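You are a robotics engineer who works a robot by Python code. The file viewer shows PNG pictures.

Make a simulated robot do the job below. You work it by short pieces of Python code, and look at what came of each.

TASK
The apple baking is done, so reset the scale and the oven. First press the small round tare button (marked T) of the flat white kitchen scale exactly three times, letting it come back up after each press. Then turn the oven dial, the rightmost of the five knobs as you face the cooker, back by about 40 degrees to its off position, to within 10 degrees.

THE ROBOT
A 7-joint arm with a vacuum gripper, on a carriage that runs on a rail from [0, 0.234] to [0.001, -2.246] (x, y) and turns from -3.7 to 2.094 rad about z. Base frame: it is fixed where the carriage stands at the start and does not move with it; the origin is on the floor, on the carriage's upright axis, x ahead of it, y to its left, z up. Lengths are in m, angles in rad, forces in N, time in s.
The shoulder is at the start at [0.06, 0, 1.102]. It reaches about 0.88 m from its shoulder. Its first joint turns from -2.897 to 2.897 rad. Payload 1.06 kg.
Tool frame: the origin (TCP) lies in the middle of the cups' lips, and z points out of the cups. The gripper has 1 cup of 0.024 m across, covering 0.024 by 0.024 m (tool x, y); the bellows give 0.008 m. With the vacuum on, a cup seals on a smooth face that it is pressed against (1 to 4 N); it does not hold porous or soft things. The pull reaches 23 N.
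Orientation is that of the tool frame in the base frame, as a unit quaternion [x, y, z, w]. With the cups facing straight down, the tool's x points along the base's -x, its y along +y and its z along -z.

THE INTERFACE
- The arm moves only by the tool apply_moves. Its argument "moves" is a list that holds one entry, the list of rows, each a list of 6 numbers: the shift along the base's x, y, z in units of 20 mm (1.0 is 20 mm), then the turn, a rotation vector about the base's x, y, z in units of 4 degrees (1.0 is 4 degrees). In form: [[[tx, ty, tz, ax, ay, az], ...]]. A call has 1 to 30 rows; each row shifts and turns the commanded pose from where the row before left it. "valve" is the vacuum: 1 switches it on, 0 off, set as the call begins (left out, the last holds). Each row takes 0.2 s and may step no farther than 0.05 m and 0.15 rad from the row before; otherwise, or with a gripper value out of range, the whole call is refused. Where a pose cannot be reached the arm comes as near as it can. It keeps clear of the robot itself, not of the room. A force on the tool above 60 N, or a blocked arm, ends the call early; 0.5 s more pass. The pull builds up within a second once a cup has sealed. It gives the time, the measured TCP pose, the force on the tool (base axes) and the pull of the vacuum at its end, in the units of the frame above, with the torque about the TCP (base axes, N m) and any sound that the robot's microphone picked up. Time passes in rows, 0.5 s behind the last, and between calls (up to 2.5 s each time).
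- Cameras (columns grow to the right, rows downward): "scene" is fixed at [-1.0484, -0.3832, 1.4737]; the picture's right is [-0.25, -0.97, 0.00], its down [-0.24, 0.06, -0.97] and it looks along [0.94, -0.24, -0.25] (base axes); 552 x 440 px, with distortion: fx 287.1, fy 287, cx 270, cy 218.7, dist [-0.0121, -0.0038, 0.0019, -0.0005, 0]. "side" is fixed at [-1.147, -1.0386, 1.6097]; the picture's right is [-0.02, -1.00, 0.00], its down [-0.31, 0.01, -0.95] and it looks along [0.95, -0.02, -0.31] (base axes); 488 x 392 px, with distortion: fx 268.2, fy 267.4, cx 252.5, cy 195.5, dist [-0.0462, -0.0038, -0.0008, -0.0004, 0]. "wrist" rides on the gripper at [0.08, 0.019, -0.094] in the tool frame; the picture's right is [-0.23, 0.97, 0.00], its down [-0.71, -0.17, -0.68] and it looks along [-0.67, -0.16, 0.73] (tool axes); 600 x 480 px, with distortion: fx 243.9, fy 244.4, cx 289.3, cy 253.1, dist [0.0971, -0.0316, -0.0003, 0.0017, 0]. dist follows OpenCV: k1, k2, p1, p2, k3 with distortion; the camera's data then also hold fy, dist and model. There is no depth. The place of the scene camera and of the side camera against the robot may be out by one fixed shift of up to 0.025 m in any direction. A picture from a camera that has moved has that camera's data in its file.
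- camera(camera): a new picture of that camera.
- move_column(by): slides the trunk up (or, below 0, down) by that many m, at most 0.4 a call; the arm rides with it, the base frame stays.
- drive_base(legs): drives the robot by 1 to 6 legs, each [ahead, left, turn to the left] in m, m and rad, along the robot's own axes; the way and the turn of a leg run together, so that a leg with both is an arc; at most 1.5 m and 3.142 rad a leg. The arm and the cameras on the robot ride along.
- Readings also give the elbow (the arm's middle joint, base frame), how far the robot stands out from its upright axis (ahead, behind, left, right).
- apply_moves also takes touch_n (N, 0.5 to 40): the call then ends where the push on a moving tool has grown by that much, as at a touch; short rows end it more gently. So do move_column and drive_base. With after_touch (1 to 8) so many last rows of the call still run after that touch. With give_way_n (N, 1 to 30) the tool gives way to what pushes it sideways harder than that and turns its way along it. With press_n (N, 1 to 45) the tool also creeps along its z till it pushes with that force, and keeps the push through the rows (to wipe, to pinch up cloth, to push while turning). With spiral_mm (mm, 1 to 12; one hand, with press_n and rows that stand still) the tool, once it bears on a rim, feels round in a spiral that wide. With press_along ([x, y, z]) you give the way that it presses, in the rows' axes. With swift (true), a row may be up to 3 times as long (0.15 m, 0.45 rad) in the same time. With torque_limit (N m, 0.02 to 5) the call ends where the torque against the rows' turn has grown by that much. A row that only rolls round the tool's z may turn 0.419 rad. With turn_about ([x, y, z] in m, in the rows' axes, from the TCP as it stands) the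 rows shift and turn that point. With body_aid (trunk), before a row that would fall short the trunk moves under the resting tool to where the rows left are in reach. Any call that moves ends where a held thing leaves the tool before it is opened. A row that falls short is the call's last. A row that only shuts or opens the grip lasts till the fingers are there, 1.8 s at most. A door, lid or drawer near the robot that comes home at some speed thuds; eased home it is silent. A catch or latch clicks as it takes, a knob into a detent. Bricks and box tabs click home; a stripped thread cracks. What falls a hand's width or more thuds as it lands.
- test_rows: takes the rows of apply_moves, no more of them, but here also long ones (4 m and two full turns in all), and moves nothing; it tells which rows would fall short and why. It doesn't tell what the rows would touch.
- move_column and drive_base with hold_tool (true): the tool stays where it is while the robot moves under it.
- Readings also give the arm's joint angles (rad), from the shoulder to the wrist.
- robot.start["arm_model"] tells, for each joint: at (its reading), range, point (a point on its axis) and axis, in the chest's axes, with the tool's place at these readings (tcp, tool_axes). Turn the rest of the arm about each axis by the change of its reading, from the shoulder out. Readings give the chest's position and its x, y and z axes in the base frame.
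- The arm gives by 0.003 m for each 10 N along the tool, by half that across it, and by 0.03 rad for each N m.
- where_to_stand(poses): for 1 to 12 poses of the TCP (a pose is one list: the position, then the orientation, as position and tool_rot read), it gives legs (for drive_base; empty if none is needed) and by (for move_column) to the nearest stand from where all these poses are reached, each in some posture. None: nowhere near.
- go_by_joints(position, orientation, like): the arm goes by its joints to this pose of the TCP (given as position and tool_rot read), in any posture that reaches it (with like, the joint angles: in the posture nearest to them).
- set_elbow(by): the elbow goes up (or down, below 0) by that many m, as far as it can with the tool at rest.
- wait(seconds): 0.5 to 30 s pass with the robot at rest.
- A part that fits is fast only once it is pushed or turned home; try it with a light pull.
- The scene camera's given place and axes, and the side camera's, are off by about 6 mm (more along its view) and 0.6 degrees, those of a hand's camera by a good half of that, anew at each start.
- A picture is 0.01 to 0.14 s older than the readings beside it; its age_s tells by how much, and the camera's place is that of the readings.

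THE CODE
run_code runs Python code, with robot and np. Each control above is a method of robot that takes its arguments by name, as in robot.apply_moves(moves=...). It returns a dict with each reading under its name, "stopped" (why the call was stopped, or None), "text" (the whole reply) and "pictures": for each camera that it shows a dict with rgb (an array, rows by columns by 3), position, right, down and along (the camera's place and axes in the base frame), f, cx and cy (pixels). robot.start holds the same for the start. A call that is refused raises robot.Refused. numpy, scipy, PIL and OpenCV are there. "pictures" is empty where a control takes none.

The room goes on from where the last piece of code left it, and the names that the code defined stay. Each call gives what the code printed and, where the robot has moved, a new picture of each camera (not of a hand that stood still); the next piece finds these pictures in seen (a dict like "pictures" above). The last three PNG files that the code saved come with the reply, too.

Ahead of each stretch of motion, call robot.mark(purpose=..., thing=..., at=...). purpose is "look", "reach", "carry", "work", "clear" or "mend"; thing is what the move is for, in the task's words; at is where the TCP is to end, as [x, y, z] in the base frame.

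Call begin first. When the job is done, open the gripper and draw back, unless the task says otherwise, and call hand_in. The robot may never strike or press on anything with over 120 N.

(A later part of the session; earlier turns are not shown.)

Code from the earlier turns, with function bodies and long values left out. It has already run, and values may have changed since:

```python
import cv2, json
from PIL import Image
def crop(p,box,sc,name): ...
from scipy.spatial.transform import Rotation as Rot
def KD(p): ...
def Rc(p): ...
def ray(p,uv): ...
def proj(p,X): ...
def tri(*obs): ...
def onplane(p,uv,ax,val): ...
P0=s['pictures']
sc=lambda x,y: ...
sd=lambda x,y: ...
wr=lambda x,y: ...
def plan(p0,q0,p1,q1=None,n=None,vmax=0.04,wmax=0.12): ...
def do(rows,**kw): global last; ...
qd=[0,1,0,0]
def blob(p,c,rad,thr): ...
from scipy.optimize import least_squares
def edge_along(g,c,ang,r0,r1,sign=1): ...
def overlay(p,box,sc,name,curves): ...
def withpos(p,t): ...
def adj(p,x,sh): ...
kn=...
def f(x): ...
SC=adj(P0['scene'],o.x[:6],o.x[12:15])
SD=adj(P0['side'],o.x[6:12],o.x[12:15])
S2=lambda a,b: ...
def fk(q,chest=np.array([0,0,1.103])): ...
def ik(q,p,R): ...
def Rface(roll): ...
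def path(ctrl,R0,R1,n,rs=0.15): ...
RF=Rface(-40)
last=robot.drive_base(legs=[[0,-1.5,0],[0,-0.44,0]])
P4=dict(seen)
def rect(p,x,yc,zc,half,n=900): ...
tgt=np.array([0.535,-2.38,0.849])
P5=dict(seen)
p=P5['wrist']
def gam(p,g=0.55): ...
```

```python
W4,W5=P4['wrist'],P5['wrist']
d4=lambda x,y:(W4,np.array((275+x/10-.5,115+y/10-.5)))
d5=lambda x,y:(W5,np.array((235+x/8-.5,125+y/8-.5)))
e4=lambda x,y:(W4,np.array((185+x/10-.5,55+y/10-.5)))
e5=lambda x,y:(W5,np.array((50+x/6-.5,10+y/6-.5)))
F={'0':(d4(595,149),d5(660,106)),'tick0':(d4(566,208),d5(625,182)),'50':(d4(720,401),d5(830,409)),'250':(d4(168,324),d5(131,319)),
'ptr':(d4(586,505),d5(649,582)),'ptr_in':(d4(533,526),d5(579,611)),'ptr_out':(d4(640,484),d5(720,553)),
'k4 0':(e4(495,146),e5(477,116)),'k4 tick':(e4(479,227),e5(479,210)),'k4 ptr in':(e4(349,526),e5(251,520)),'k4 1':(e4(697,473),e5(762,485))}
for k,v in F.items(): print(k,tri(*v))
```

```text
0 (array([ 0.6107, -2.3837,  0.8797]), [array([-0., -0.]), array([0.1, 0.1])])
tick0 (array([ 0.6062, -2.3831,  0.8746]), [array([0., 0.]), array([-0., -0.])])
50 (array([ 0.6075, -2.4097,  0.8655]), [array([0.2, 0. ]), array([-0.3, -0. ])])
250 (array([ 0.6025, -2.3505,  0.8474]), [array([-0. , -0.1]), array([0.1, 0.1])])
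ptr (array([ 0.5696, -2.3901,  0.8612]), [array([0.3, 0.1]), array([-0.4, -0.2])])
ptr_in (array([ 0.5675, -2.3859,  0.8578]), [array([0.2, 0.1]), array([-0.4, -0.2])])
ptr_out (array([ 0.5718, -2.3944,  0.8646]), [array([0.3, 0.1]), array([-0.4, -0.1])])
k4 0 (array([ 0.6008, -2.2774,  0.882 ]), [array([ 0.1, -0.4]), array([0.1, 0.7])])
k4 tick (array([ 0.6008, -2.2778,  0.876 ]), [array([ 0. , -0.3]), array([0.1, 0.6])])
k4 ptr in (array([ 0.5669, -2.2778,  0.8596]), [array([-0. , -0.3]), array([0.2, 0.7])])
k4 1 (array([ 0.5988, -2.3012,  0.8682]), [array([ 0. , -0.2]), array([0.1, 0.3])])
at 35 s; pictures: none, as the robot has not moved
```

```python
keys=list(F)
def f(x):
    B=adj(W5,np.r_[x[2:5],x[5:8]],0);res=[]
    for k in keys:
        X=onplane(B,F[k][1][1],0,x[1] if 'ptr' in k else x[0]);res+=list((proj(W4,X)[0]-F[k][0][1])/.2)
    return res+list(x[2:5]/.001)+list((x[5:8]-np.array([.001,0,0]))/.001)
o=least_squares(f,np.r_[.6,.567,np.zeros(6)]);print(o.x,o.cost,np.sqrt(np.diag(np.linalg.inv(o.jac.T@o.jac)))[:2])
xp,xb=o.x[:2];B=adj(W5,o.x[2:8],0)
for k in keys: print(k,onplane(B,F[k][1][1],0,xb if 'ptr' in k else xp))
a_,b_=[onplane(B,F[k][1][1],0,xb) for k in('ptr_in','ptr_out')];print('angle',np.degrees(np.arctan2(-(b_-a_)[1],(b_-a_)[2])))
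def fitc(P):
    o=least_squares(lambda x:np.linalg.norm(P[:,1:]-x[:2],axis=1)-x[2],np.r_[P[:,1:].mean(0),.02]);return o.x
print('base',fitc(np.array([onplane(B,d5(*q)[1],0,xp) for q in [(283,385),(315,300),(400,230),(500,206),(600,232),(680,310),(712,400)]])))
ims=[]
for x in (xp,xb+.012,xb):
    im=rect(gam(B),x,-2.381,0.852,0.035,560)
    for t in range(-30,31,10):
        cv2.line(im,(280+t*8,0),(280+t*8,560),(0,255,0) if t else (255,0,0),1);cv2.line(im,(0,280+t*8),(560,280+t*8),(0,255,0) if t else (255,0,0),1)
    ims.append(im)
Image.fromarray(np.hstack(ims)).save('a.png')
eoff=RF.apply(Rot.from_quat(qd).inv().apply([0.0008,-0.0012,0.0034]));print(eoff)
```

```text
[ 0.6012  0.5677  0.0004 -0.0002 -0.0002  0.0009  0.0001 -0.0007] 11.039031253925167 [0.0024 0.0021]
0 [ 0.6012 -2.3812  0.8816]
tick0 [ 0.6012 -2.3816  0.8756]
50 [ 0.6012 -2.407   0.8672]
250 [ 0.6012 -2.3503  0.8477]
ptr [ 0.5677 -2.3893  0.8618]
ptr_in [ 0.5677 -2.3859  0.8575]
ptr_out [ 0.5677 -2.3927  0.8661]
k4 0 [ 0.6012 -2.2776  0.8818]
k4 tick [ 0.6012 -2.2779  0.8757]
k4 ptr in [ 0.5677 -2.2777  0.8592]
k4 1 [ 0.6012 -2.3008  0.8672]
angle 38.20008565021032
base [-2.3819  0.8527  0.0187]
[-0.0034  0.0004 -0.0014]
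at 35 s; pictures: a.png
```

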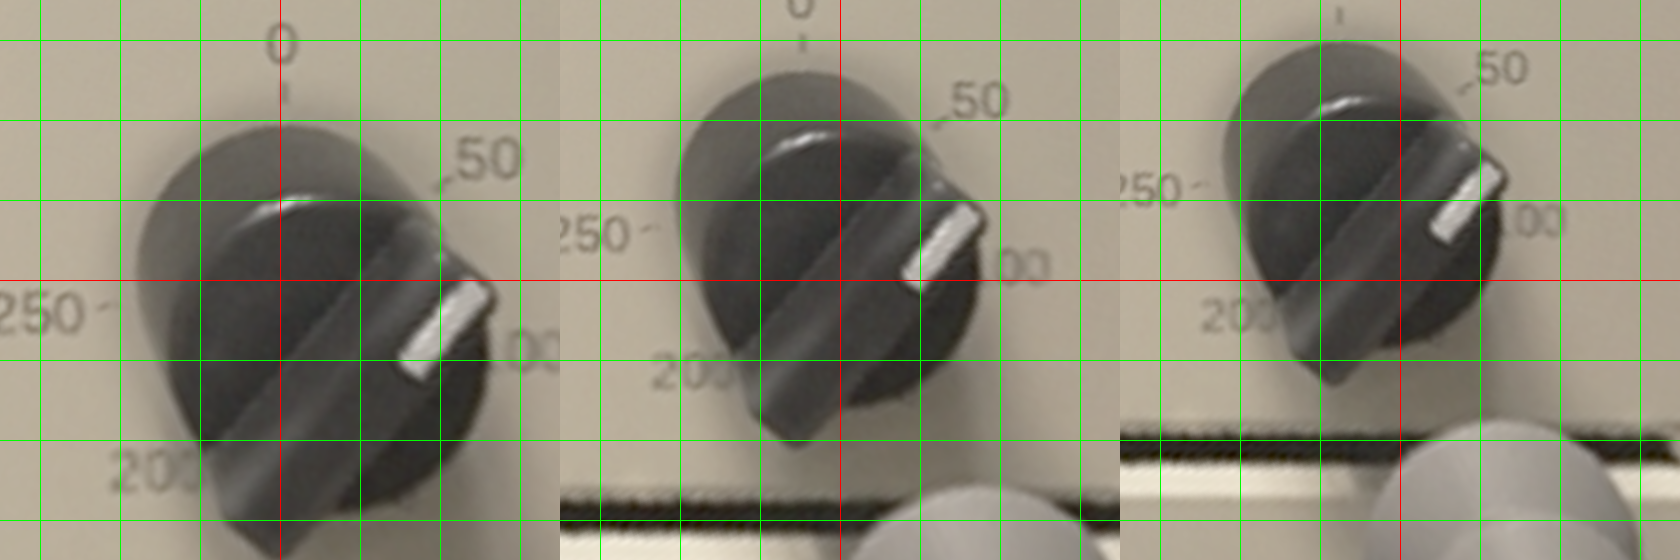

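```python
robot.mark(purpose="reach",thing="oven dial",at=[0.575,-2.3825,0.8545])
rows=[[0.25,-0.03,0.07,0,0,0]]*4+[[0.25,0,0,0,0,0]]*2+[[0.1,0,0,0,0,0]]*11
r=do(rows,touch_n=4,valve=1)
```

```text
clock: 38.6
position: [0.5749, -2.3825, 0.8544]
tool_rot: [0.663, 0.242, 0.666, 0.242]
wrist_force: [-3.1, 0.3, -0.1]
ft_torque: [0.02, 0.02, 0.01]
pull: 0.1
joint angles: [1.133, 1.408, 0.255, 1.176, 1.892, 1.121, -0.276]
elbow: [0.2147, -2.2246, 1.1188]
joints allow a turn about the tool's z of: [3.316, -2.793]
trunk travel left (down, up): [-0.509, 0.081]
robot x, y, heading: [0.0024, -1.9312, 0.017]
stands out: [0.564, 0.223, 2.376, 0.527]
chest position: [0.0009, -1.9311, 1.102]
chest axes: [[0.9999, 0.0143, 0.0003], [-0.0143, 0.9999, 0.0], [-0.0003, 0.0, 1.0]]
stopped in row 14: the force on the tool changed by as much as was asked; the commanded pose now lies on the row's line, as far along as the tool got
at 39 s; pictures: scene, wrist, side
```

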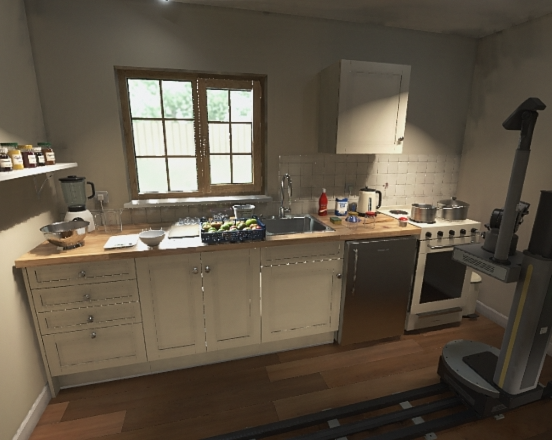

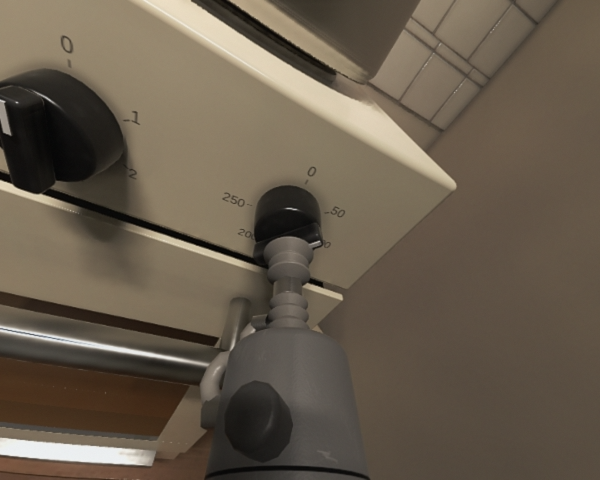

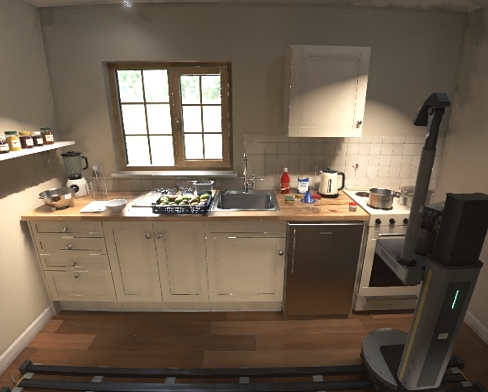

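```python
P6=dict(seen);W6=P6['wrist']
print(robot.camera(camera='wrist')['text'])
crop(gam(W6),(225,160,355,290),7,'a.png')
def rect3(W,name):
    ims=[]
    for x in (xp,xb):
        im=rect(gam(W),x,-2.3816,0.8527,0.035,700)
        cv2.line(im,(350,0),(350,700),(255,0,0),1);cv2.line(im,(0,350),(700,350),(255,0,0),1);cv2.circle(im,(350,350),120 if x==xb else 187,(0,255,0),1)
        ims.append(im)
    Image.fromarray(np.hstack(ims)).save(name)
rect3(W6,'b.png')
```

```text
taken
at 39 s; pictures: a.png, b.png
```

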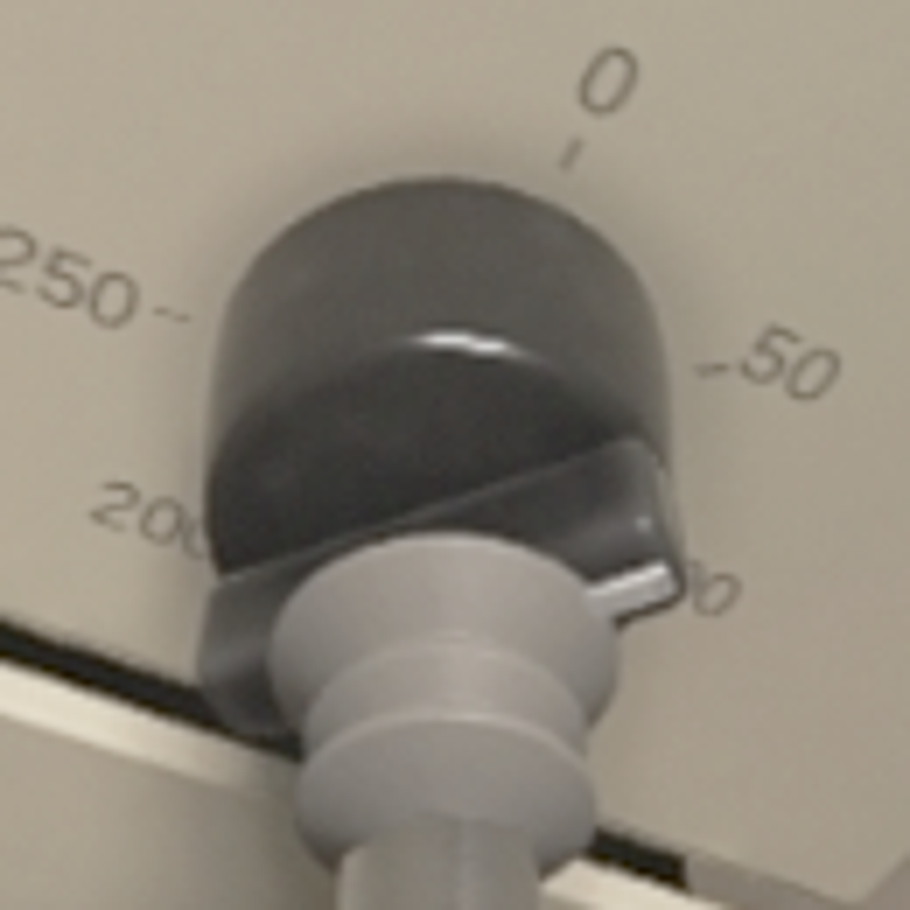

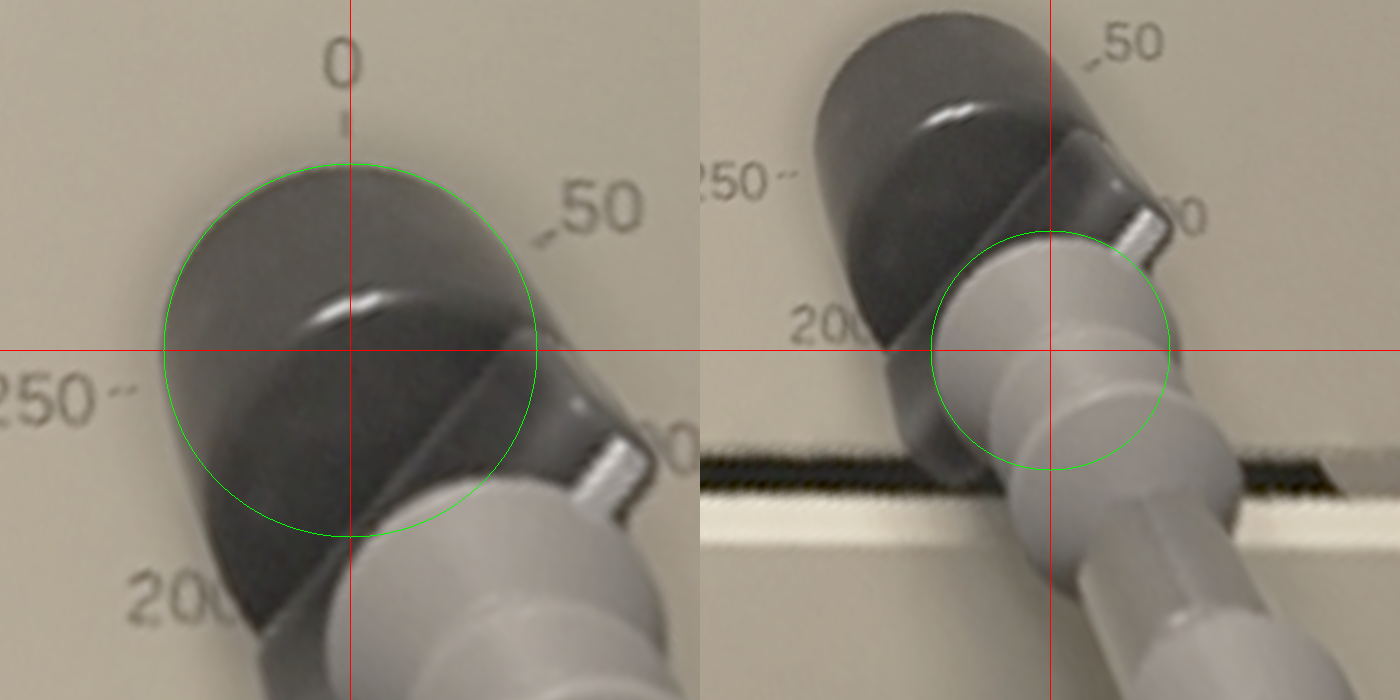

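```python
robot.mark(purpose="work",thing="oven dial",at=[0.579,-2.3825,0.8544])
w=np.array([1,2,3,3,3,3,3,3,2,1],float);w/=w.sum()
rows=[[0]*6]*4+[[0,0,0,float(-39/4*k),0,0] for k in w]
r=do(rows,press_n=10,torque_limit=0.3)
```

```text
clock: 41.8
position: [0.5781, -2.3834, 0.857]
tool_rot: [0.547, 0.449, 0.545, 0.45]
wrist_force: [-10.4, -0.2, 3.1]
ft_torque: [0.03, 0.06, 0.01]
pull: 0.1
joint angles: [1.094, 1.4, 0.202, 1.171, 1.941, 1.138, -0.942]
elbow: [0.2223, -2.222, 1.1245]
joints allow a turn about the tool's z of: [3.84, -2.443]
trunk travel left (down, up): [-0.509, 0.081]
robot x, y, heading: [0.0024, -1.9312, 0.017]
stands out: [0.563, 0.223, 2.376, 0.527]
chest position: [0.0003, -1.9306, 1.1032]
chest axes: [[0.9999, 0.0143, 0.0009], [-0.0143, 0.9999, -0.0001], [-0.0009, 0.0001, 1.0]]
at 42 s; pictures: scene, wrist, side
```

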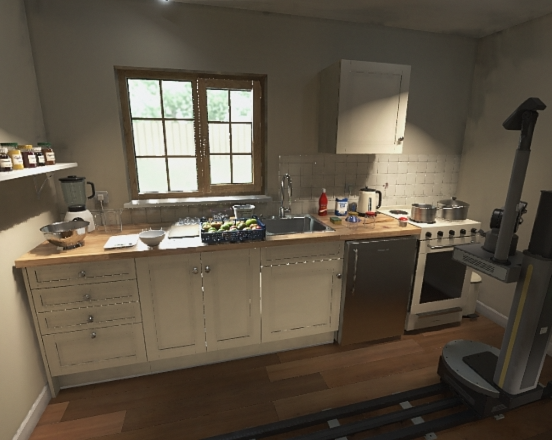

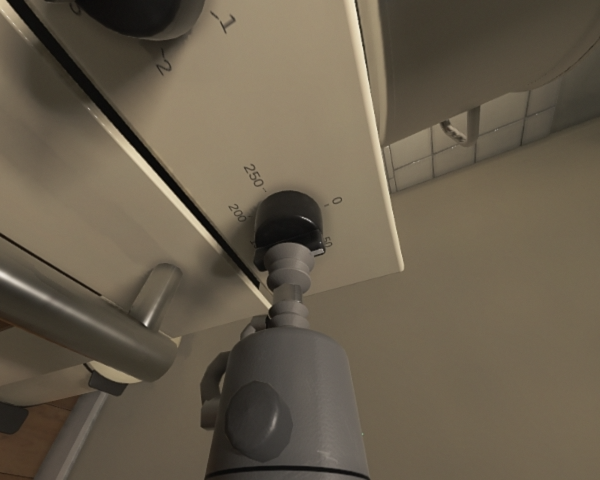

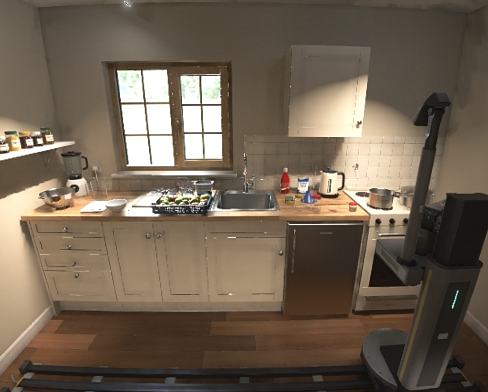

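```python
P7=dict(seen);W7=P7['wrist']
crop(gam(W7),(225,160,355,290),7,'a.png');rect3(W7,'b.png')
```

```text
at 42 s; pictures: a.png, b.png
```

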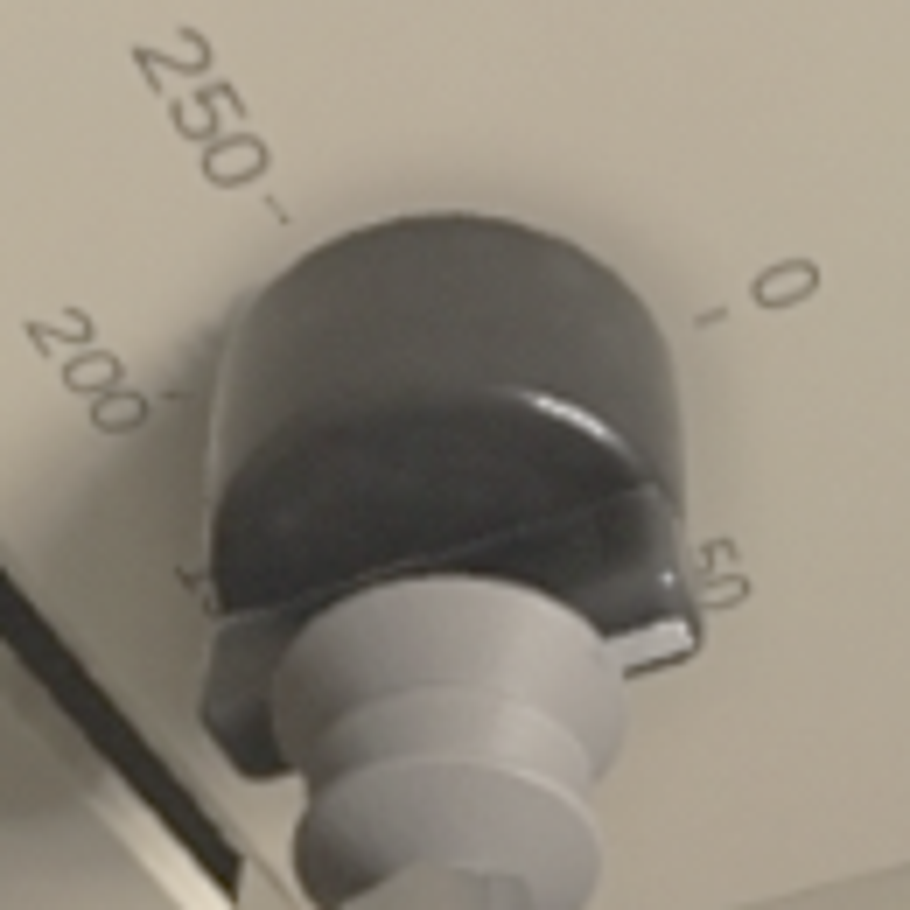

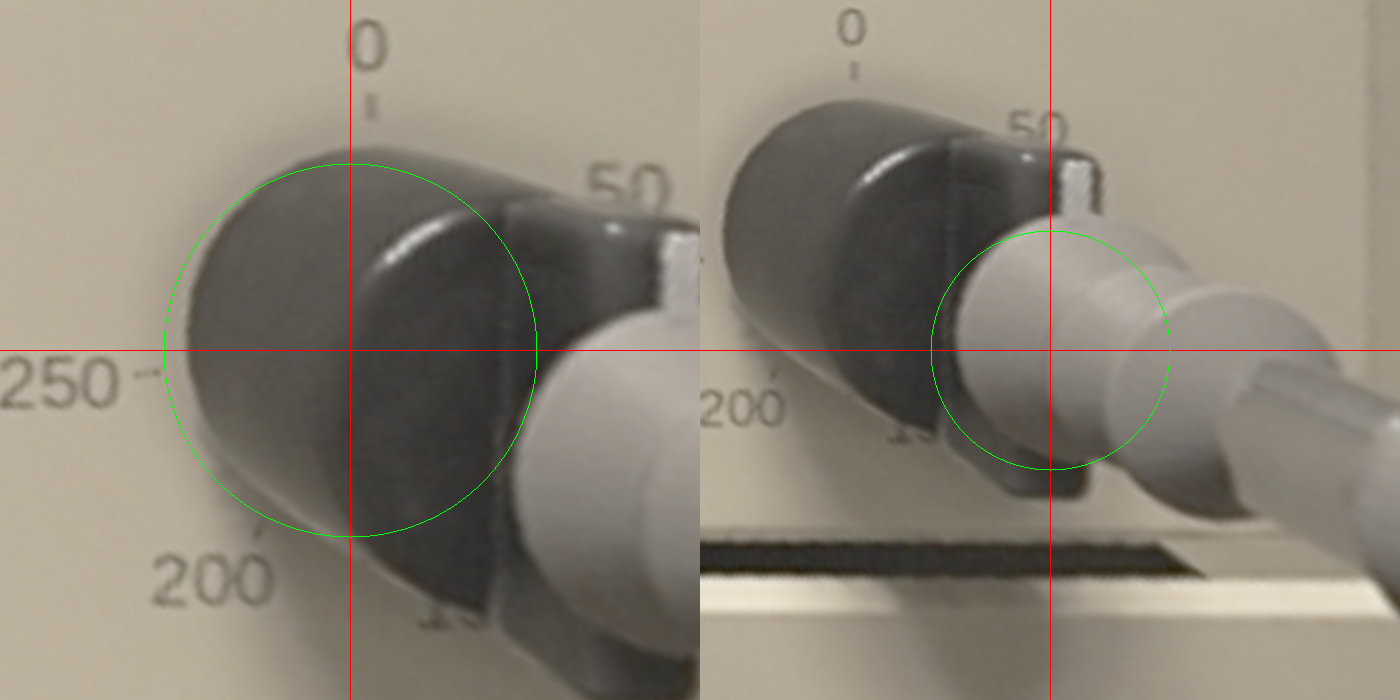

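```python
tgt=[0.45,-2.383,0.857]
robot.mark(purpose="clear",thing="oven dial",at=tgt)
r=do(plan(last['position'],None,tgt,n=8),valve=0)
```

```text
clock: 43.8
position: [0.4554, -2.3826, 0.8547]
tool_rot: [0.546, 0.449, 0.544, 0.451]
wrist_force: [-0.4, -0.3, 0.5]
ft_torque: [-0.02, 0.0, 0.0]
pull: 0.0
joint angles: [1.279, 1.281, 0.134, 1.484, 1.852, 1.328, -1.056]
elbow: [0.1635, -2.2412, 1.1625]
joints allow a turn about the tool's z of: [4.014, -2.443]
trunk travel left (down, up): [-0.509, 0.081]
robot x, y, heading: [0.0024, -1.9311, 0.017]
stands out: [0.448, 0.223, 2.376, 0.527]
chest position: [-0.0003, -1.931, 1.1035]
chest axes: [[0.9999, 0.0144, 0.0001], [-0.0144, 0.9999, 0.0], [-0.0001, 0.0, 1.0]]
at 44 s; pictures: scene, wrist, side
```

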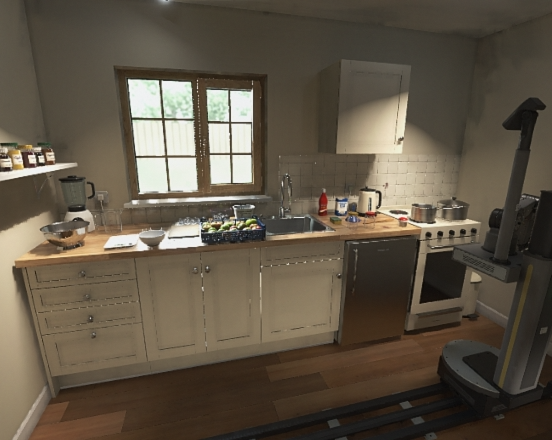

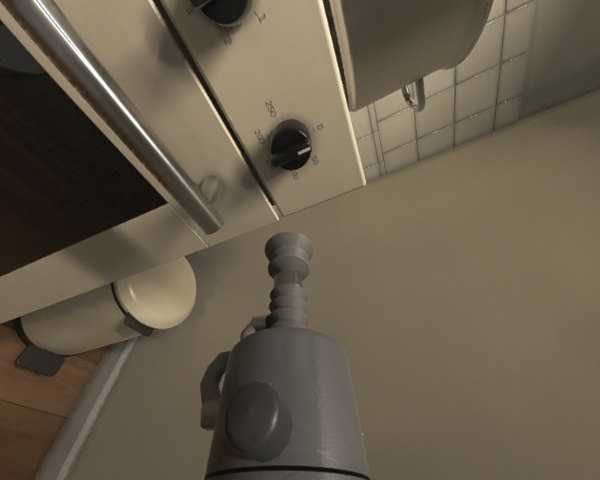

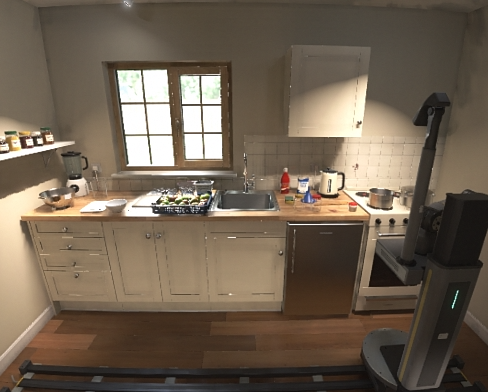

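```python
P8=dict(seen);W8=P8['wrist']
im=rect(gam(W8),xb,-2.33,0.853,0.09,1000);Image.fromarray(im).save('a.png')
ims=[np.array(Image.fromarray(np.asarray(P['side']['rgb']).astype(np.uint8)).crop((40,140,450,240)).resize((1640,400),Image.BICUBIC)) for P in (P0,P8)]
Image.fromarray(np.vstack(ims)).save('b.png')
```

```text
at 44 s; pictures: a.png, b.png
```

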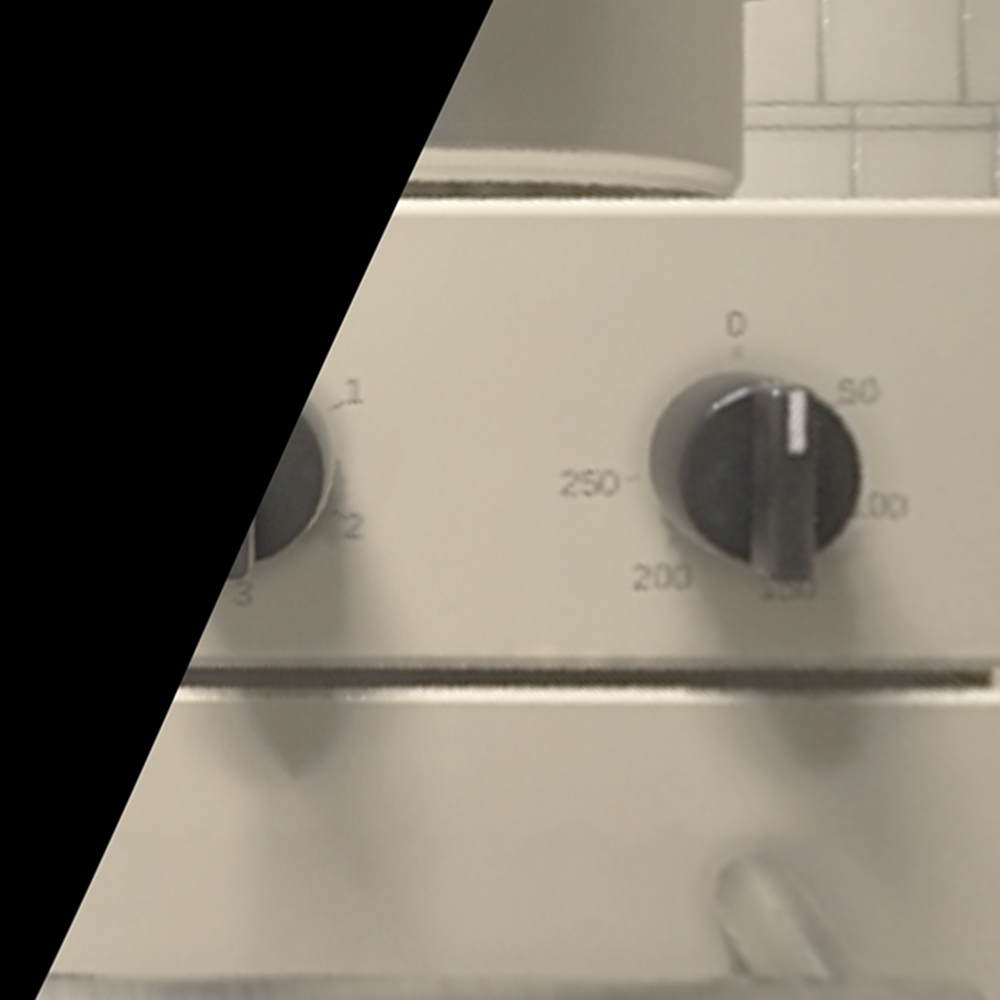

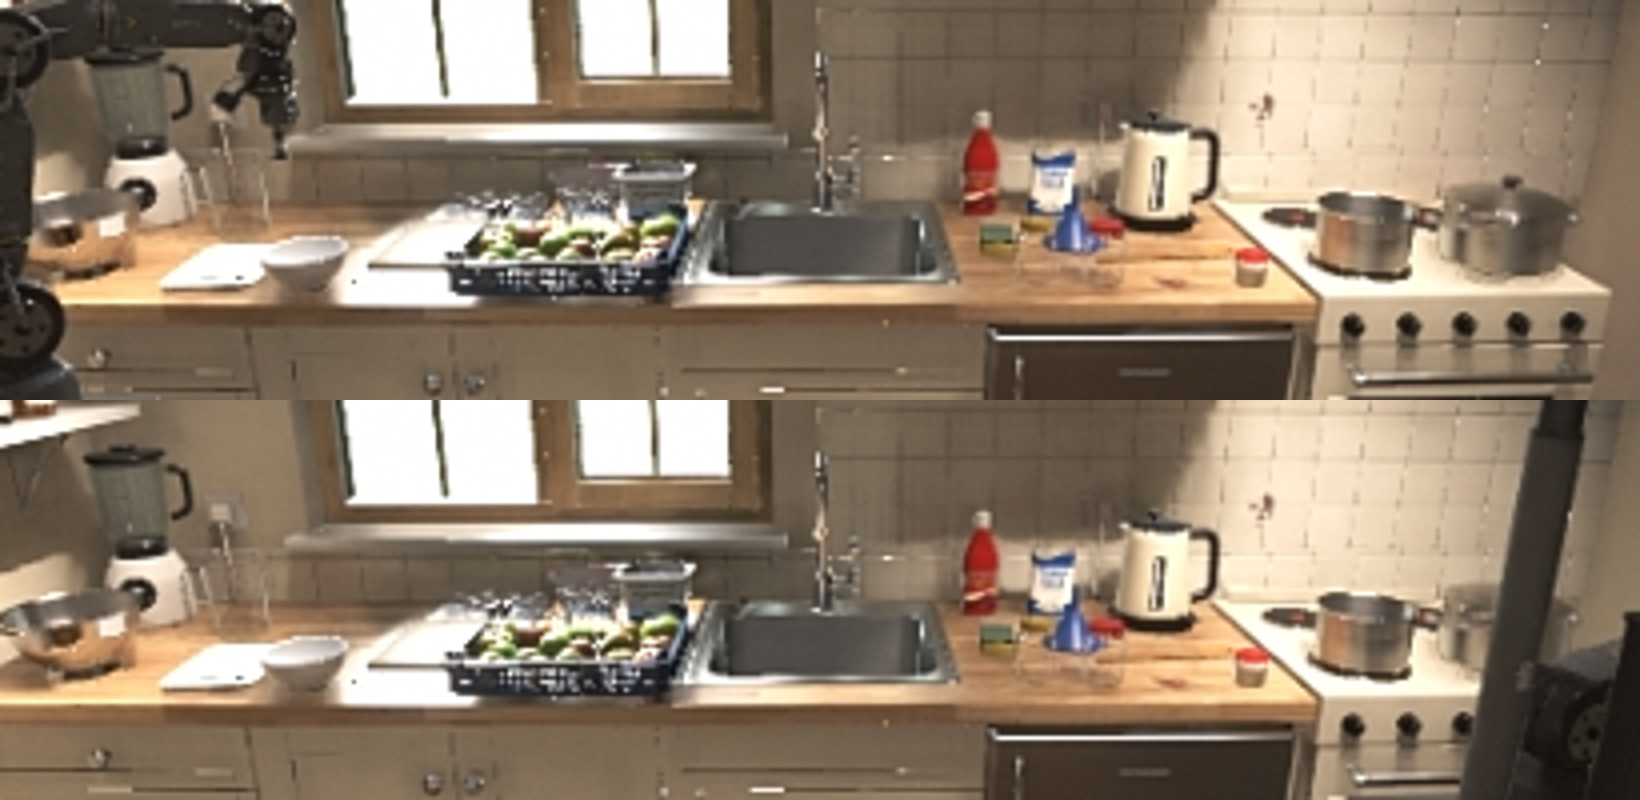

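Request:
hand_in()

```text
Handed in.
```

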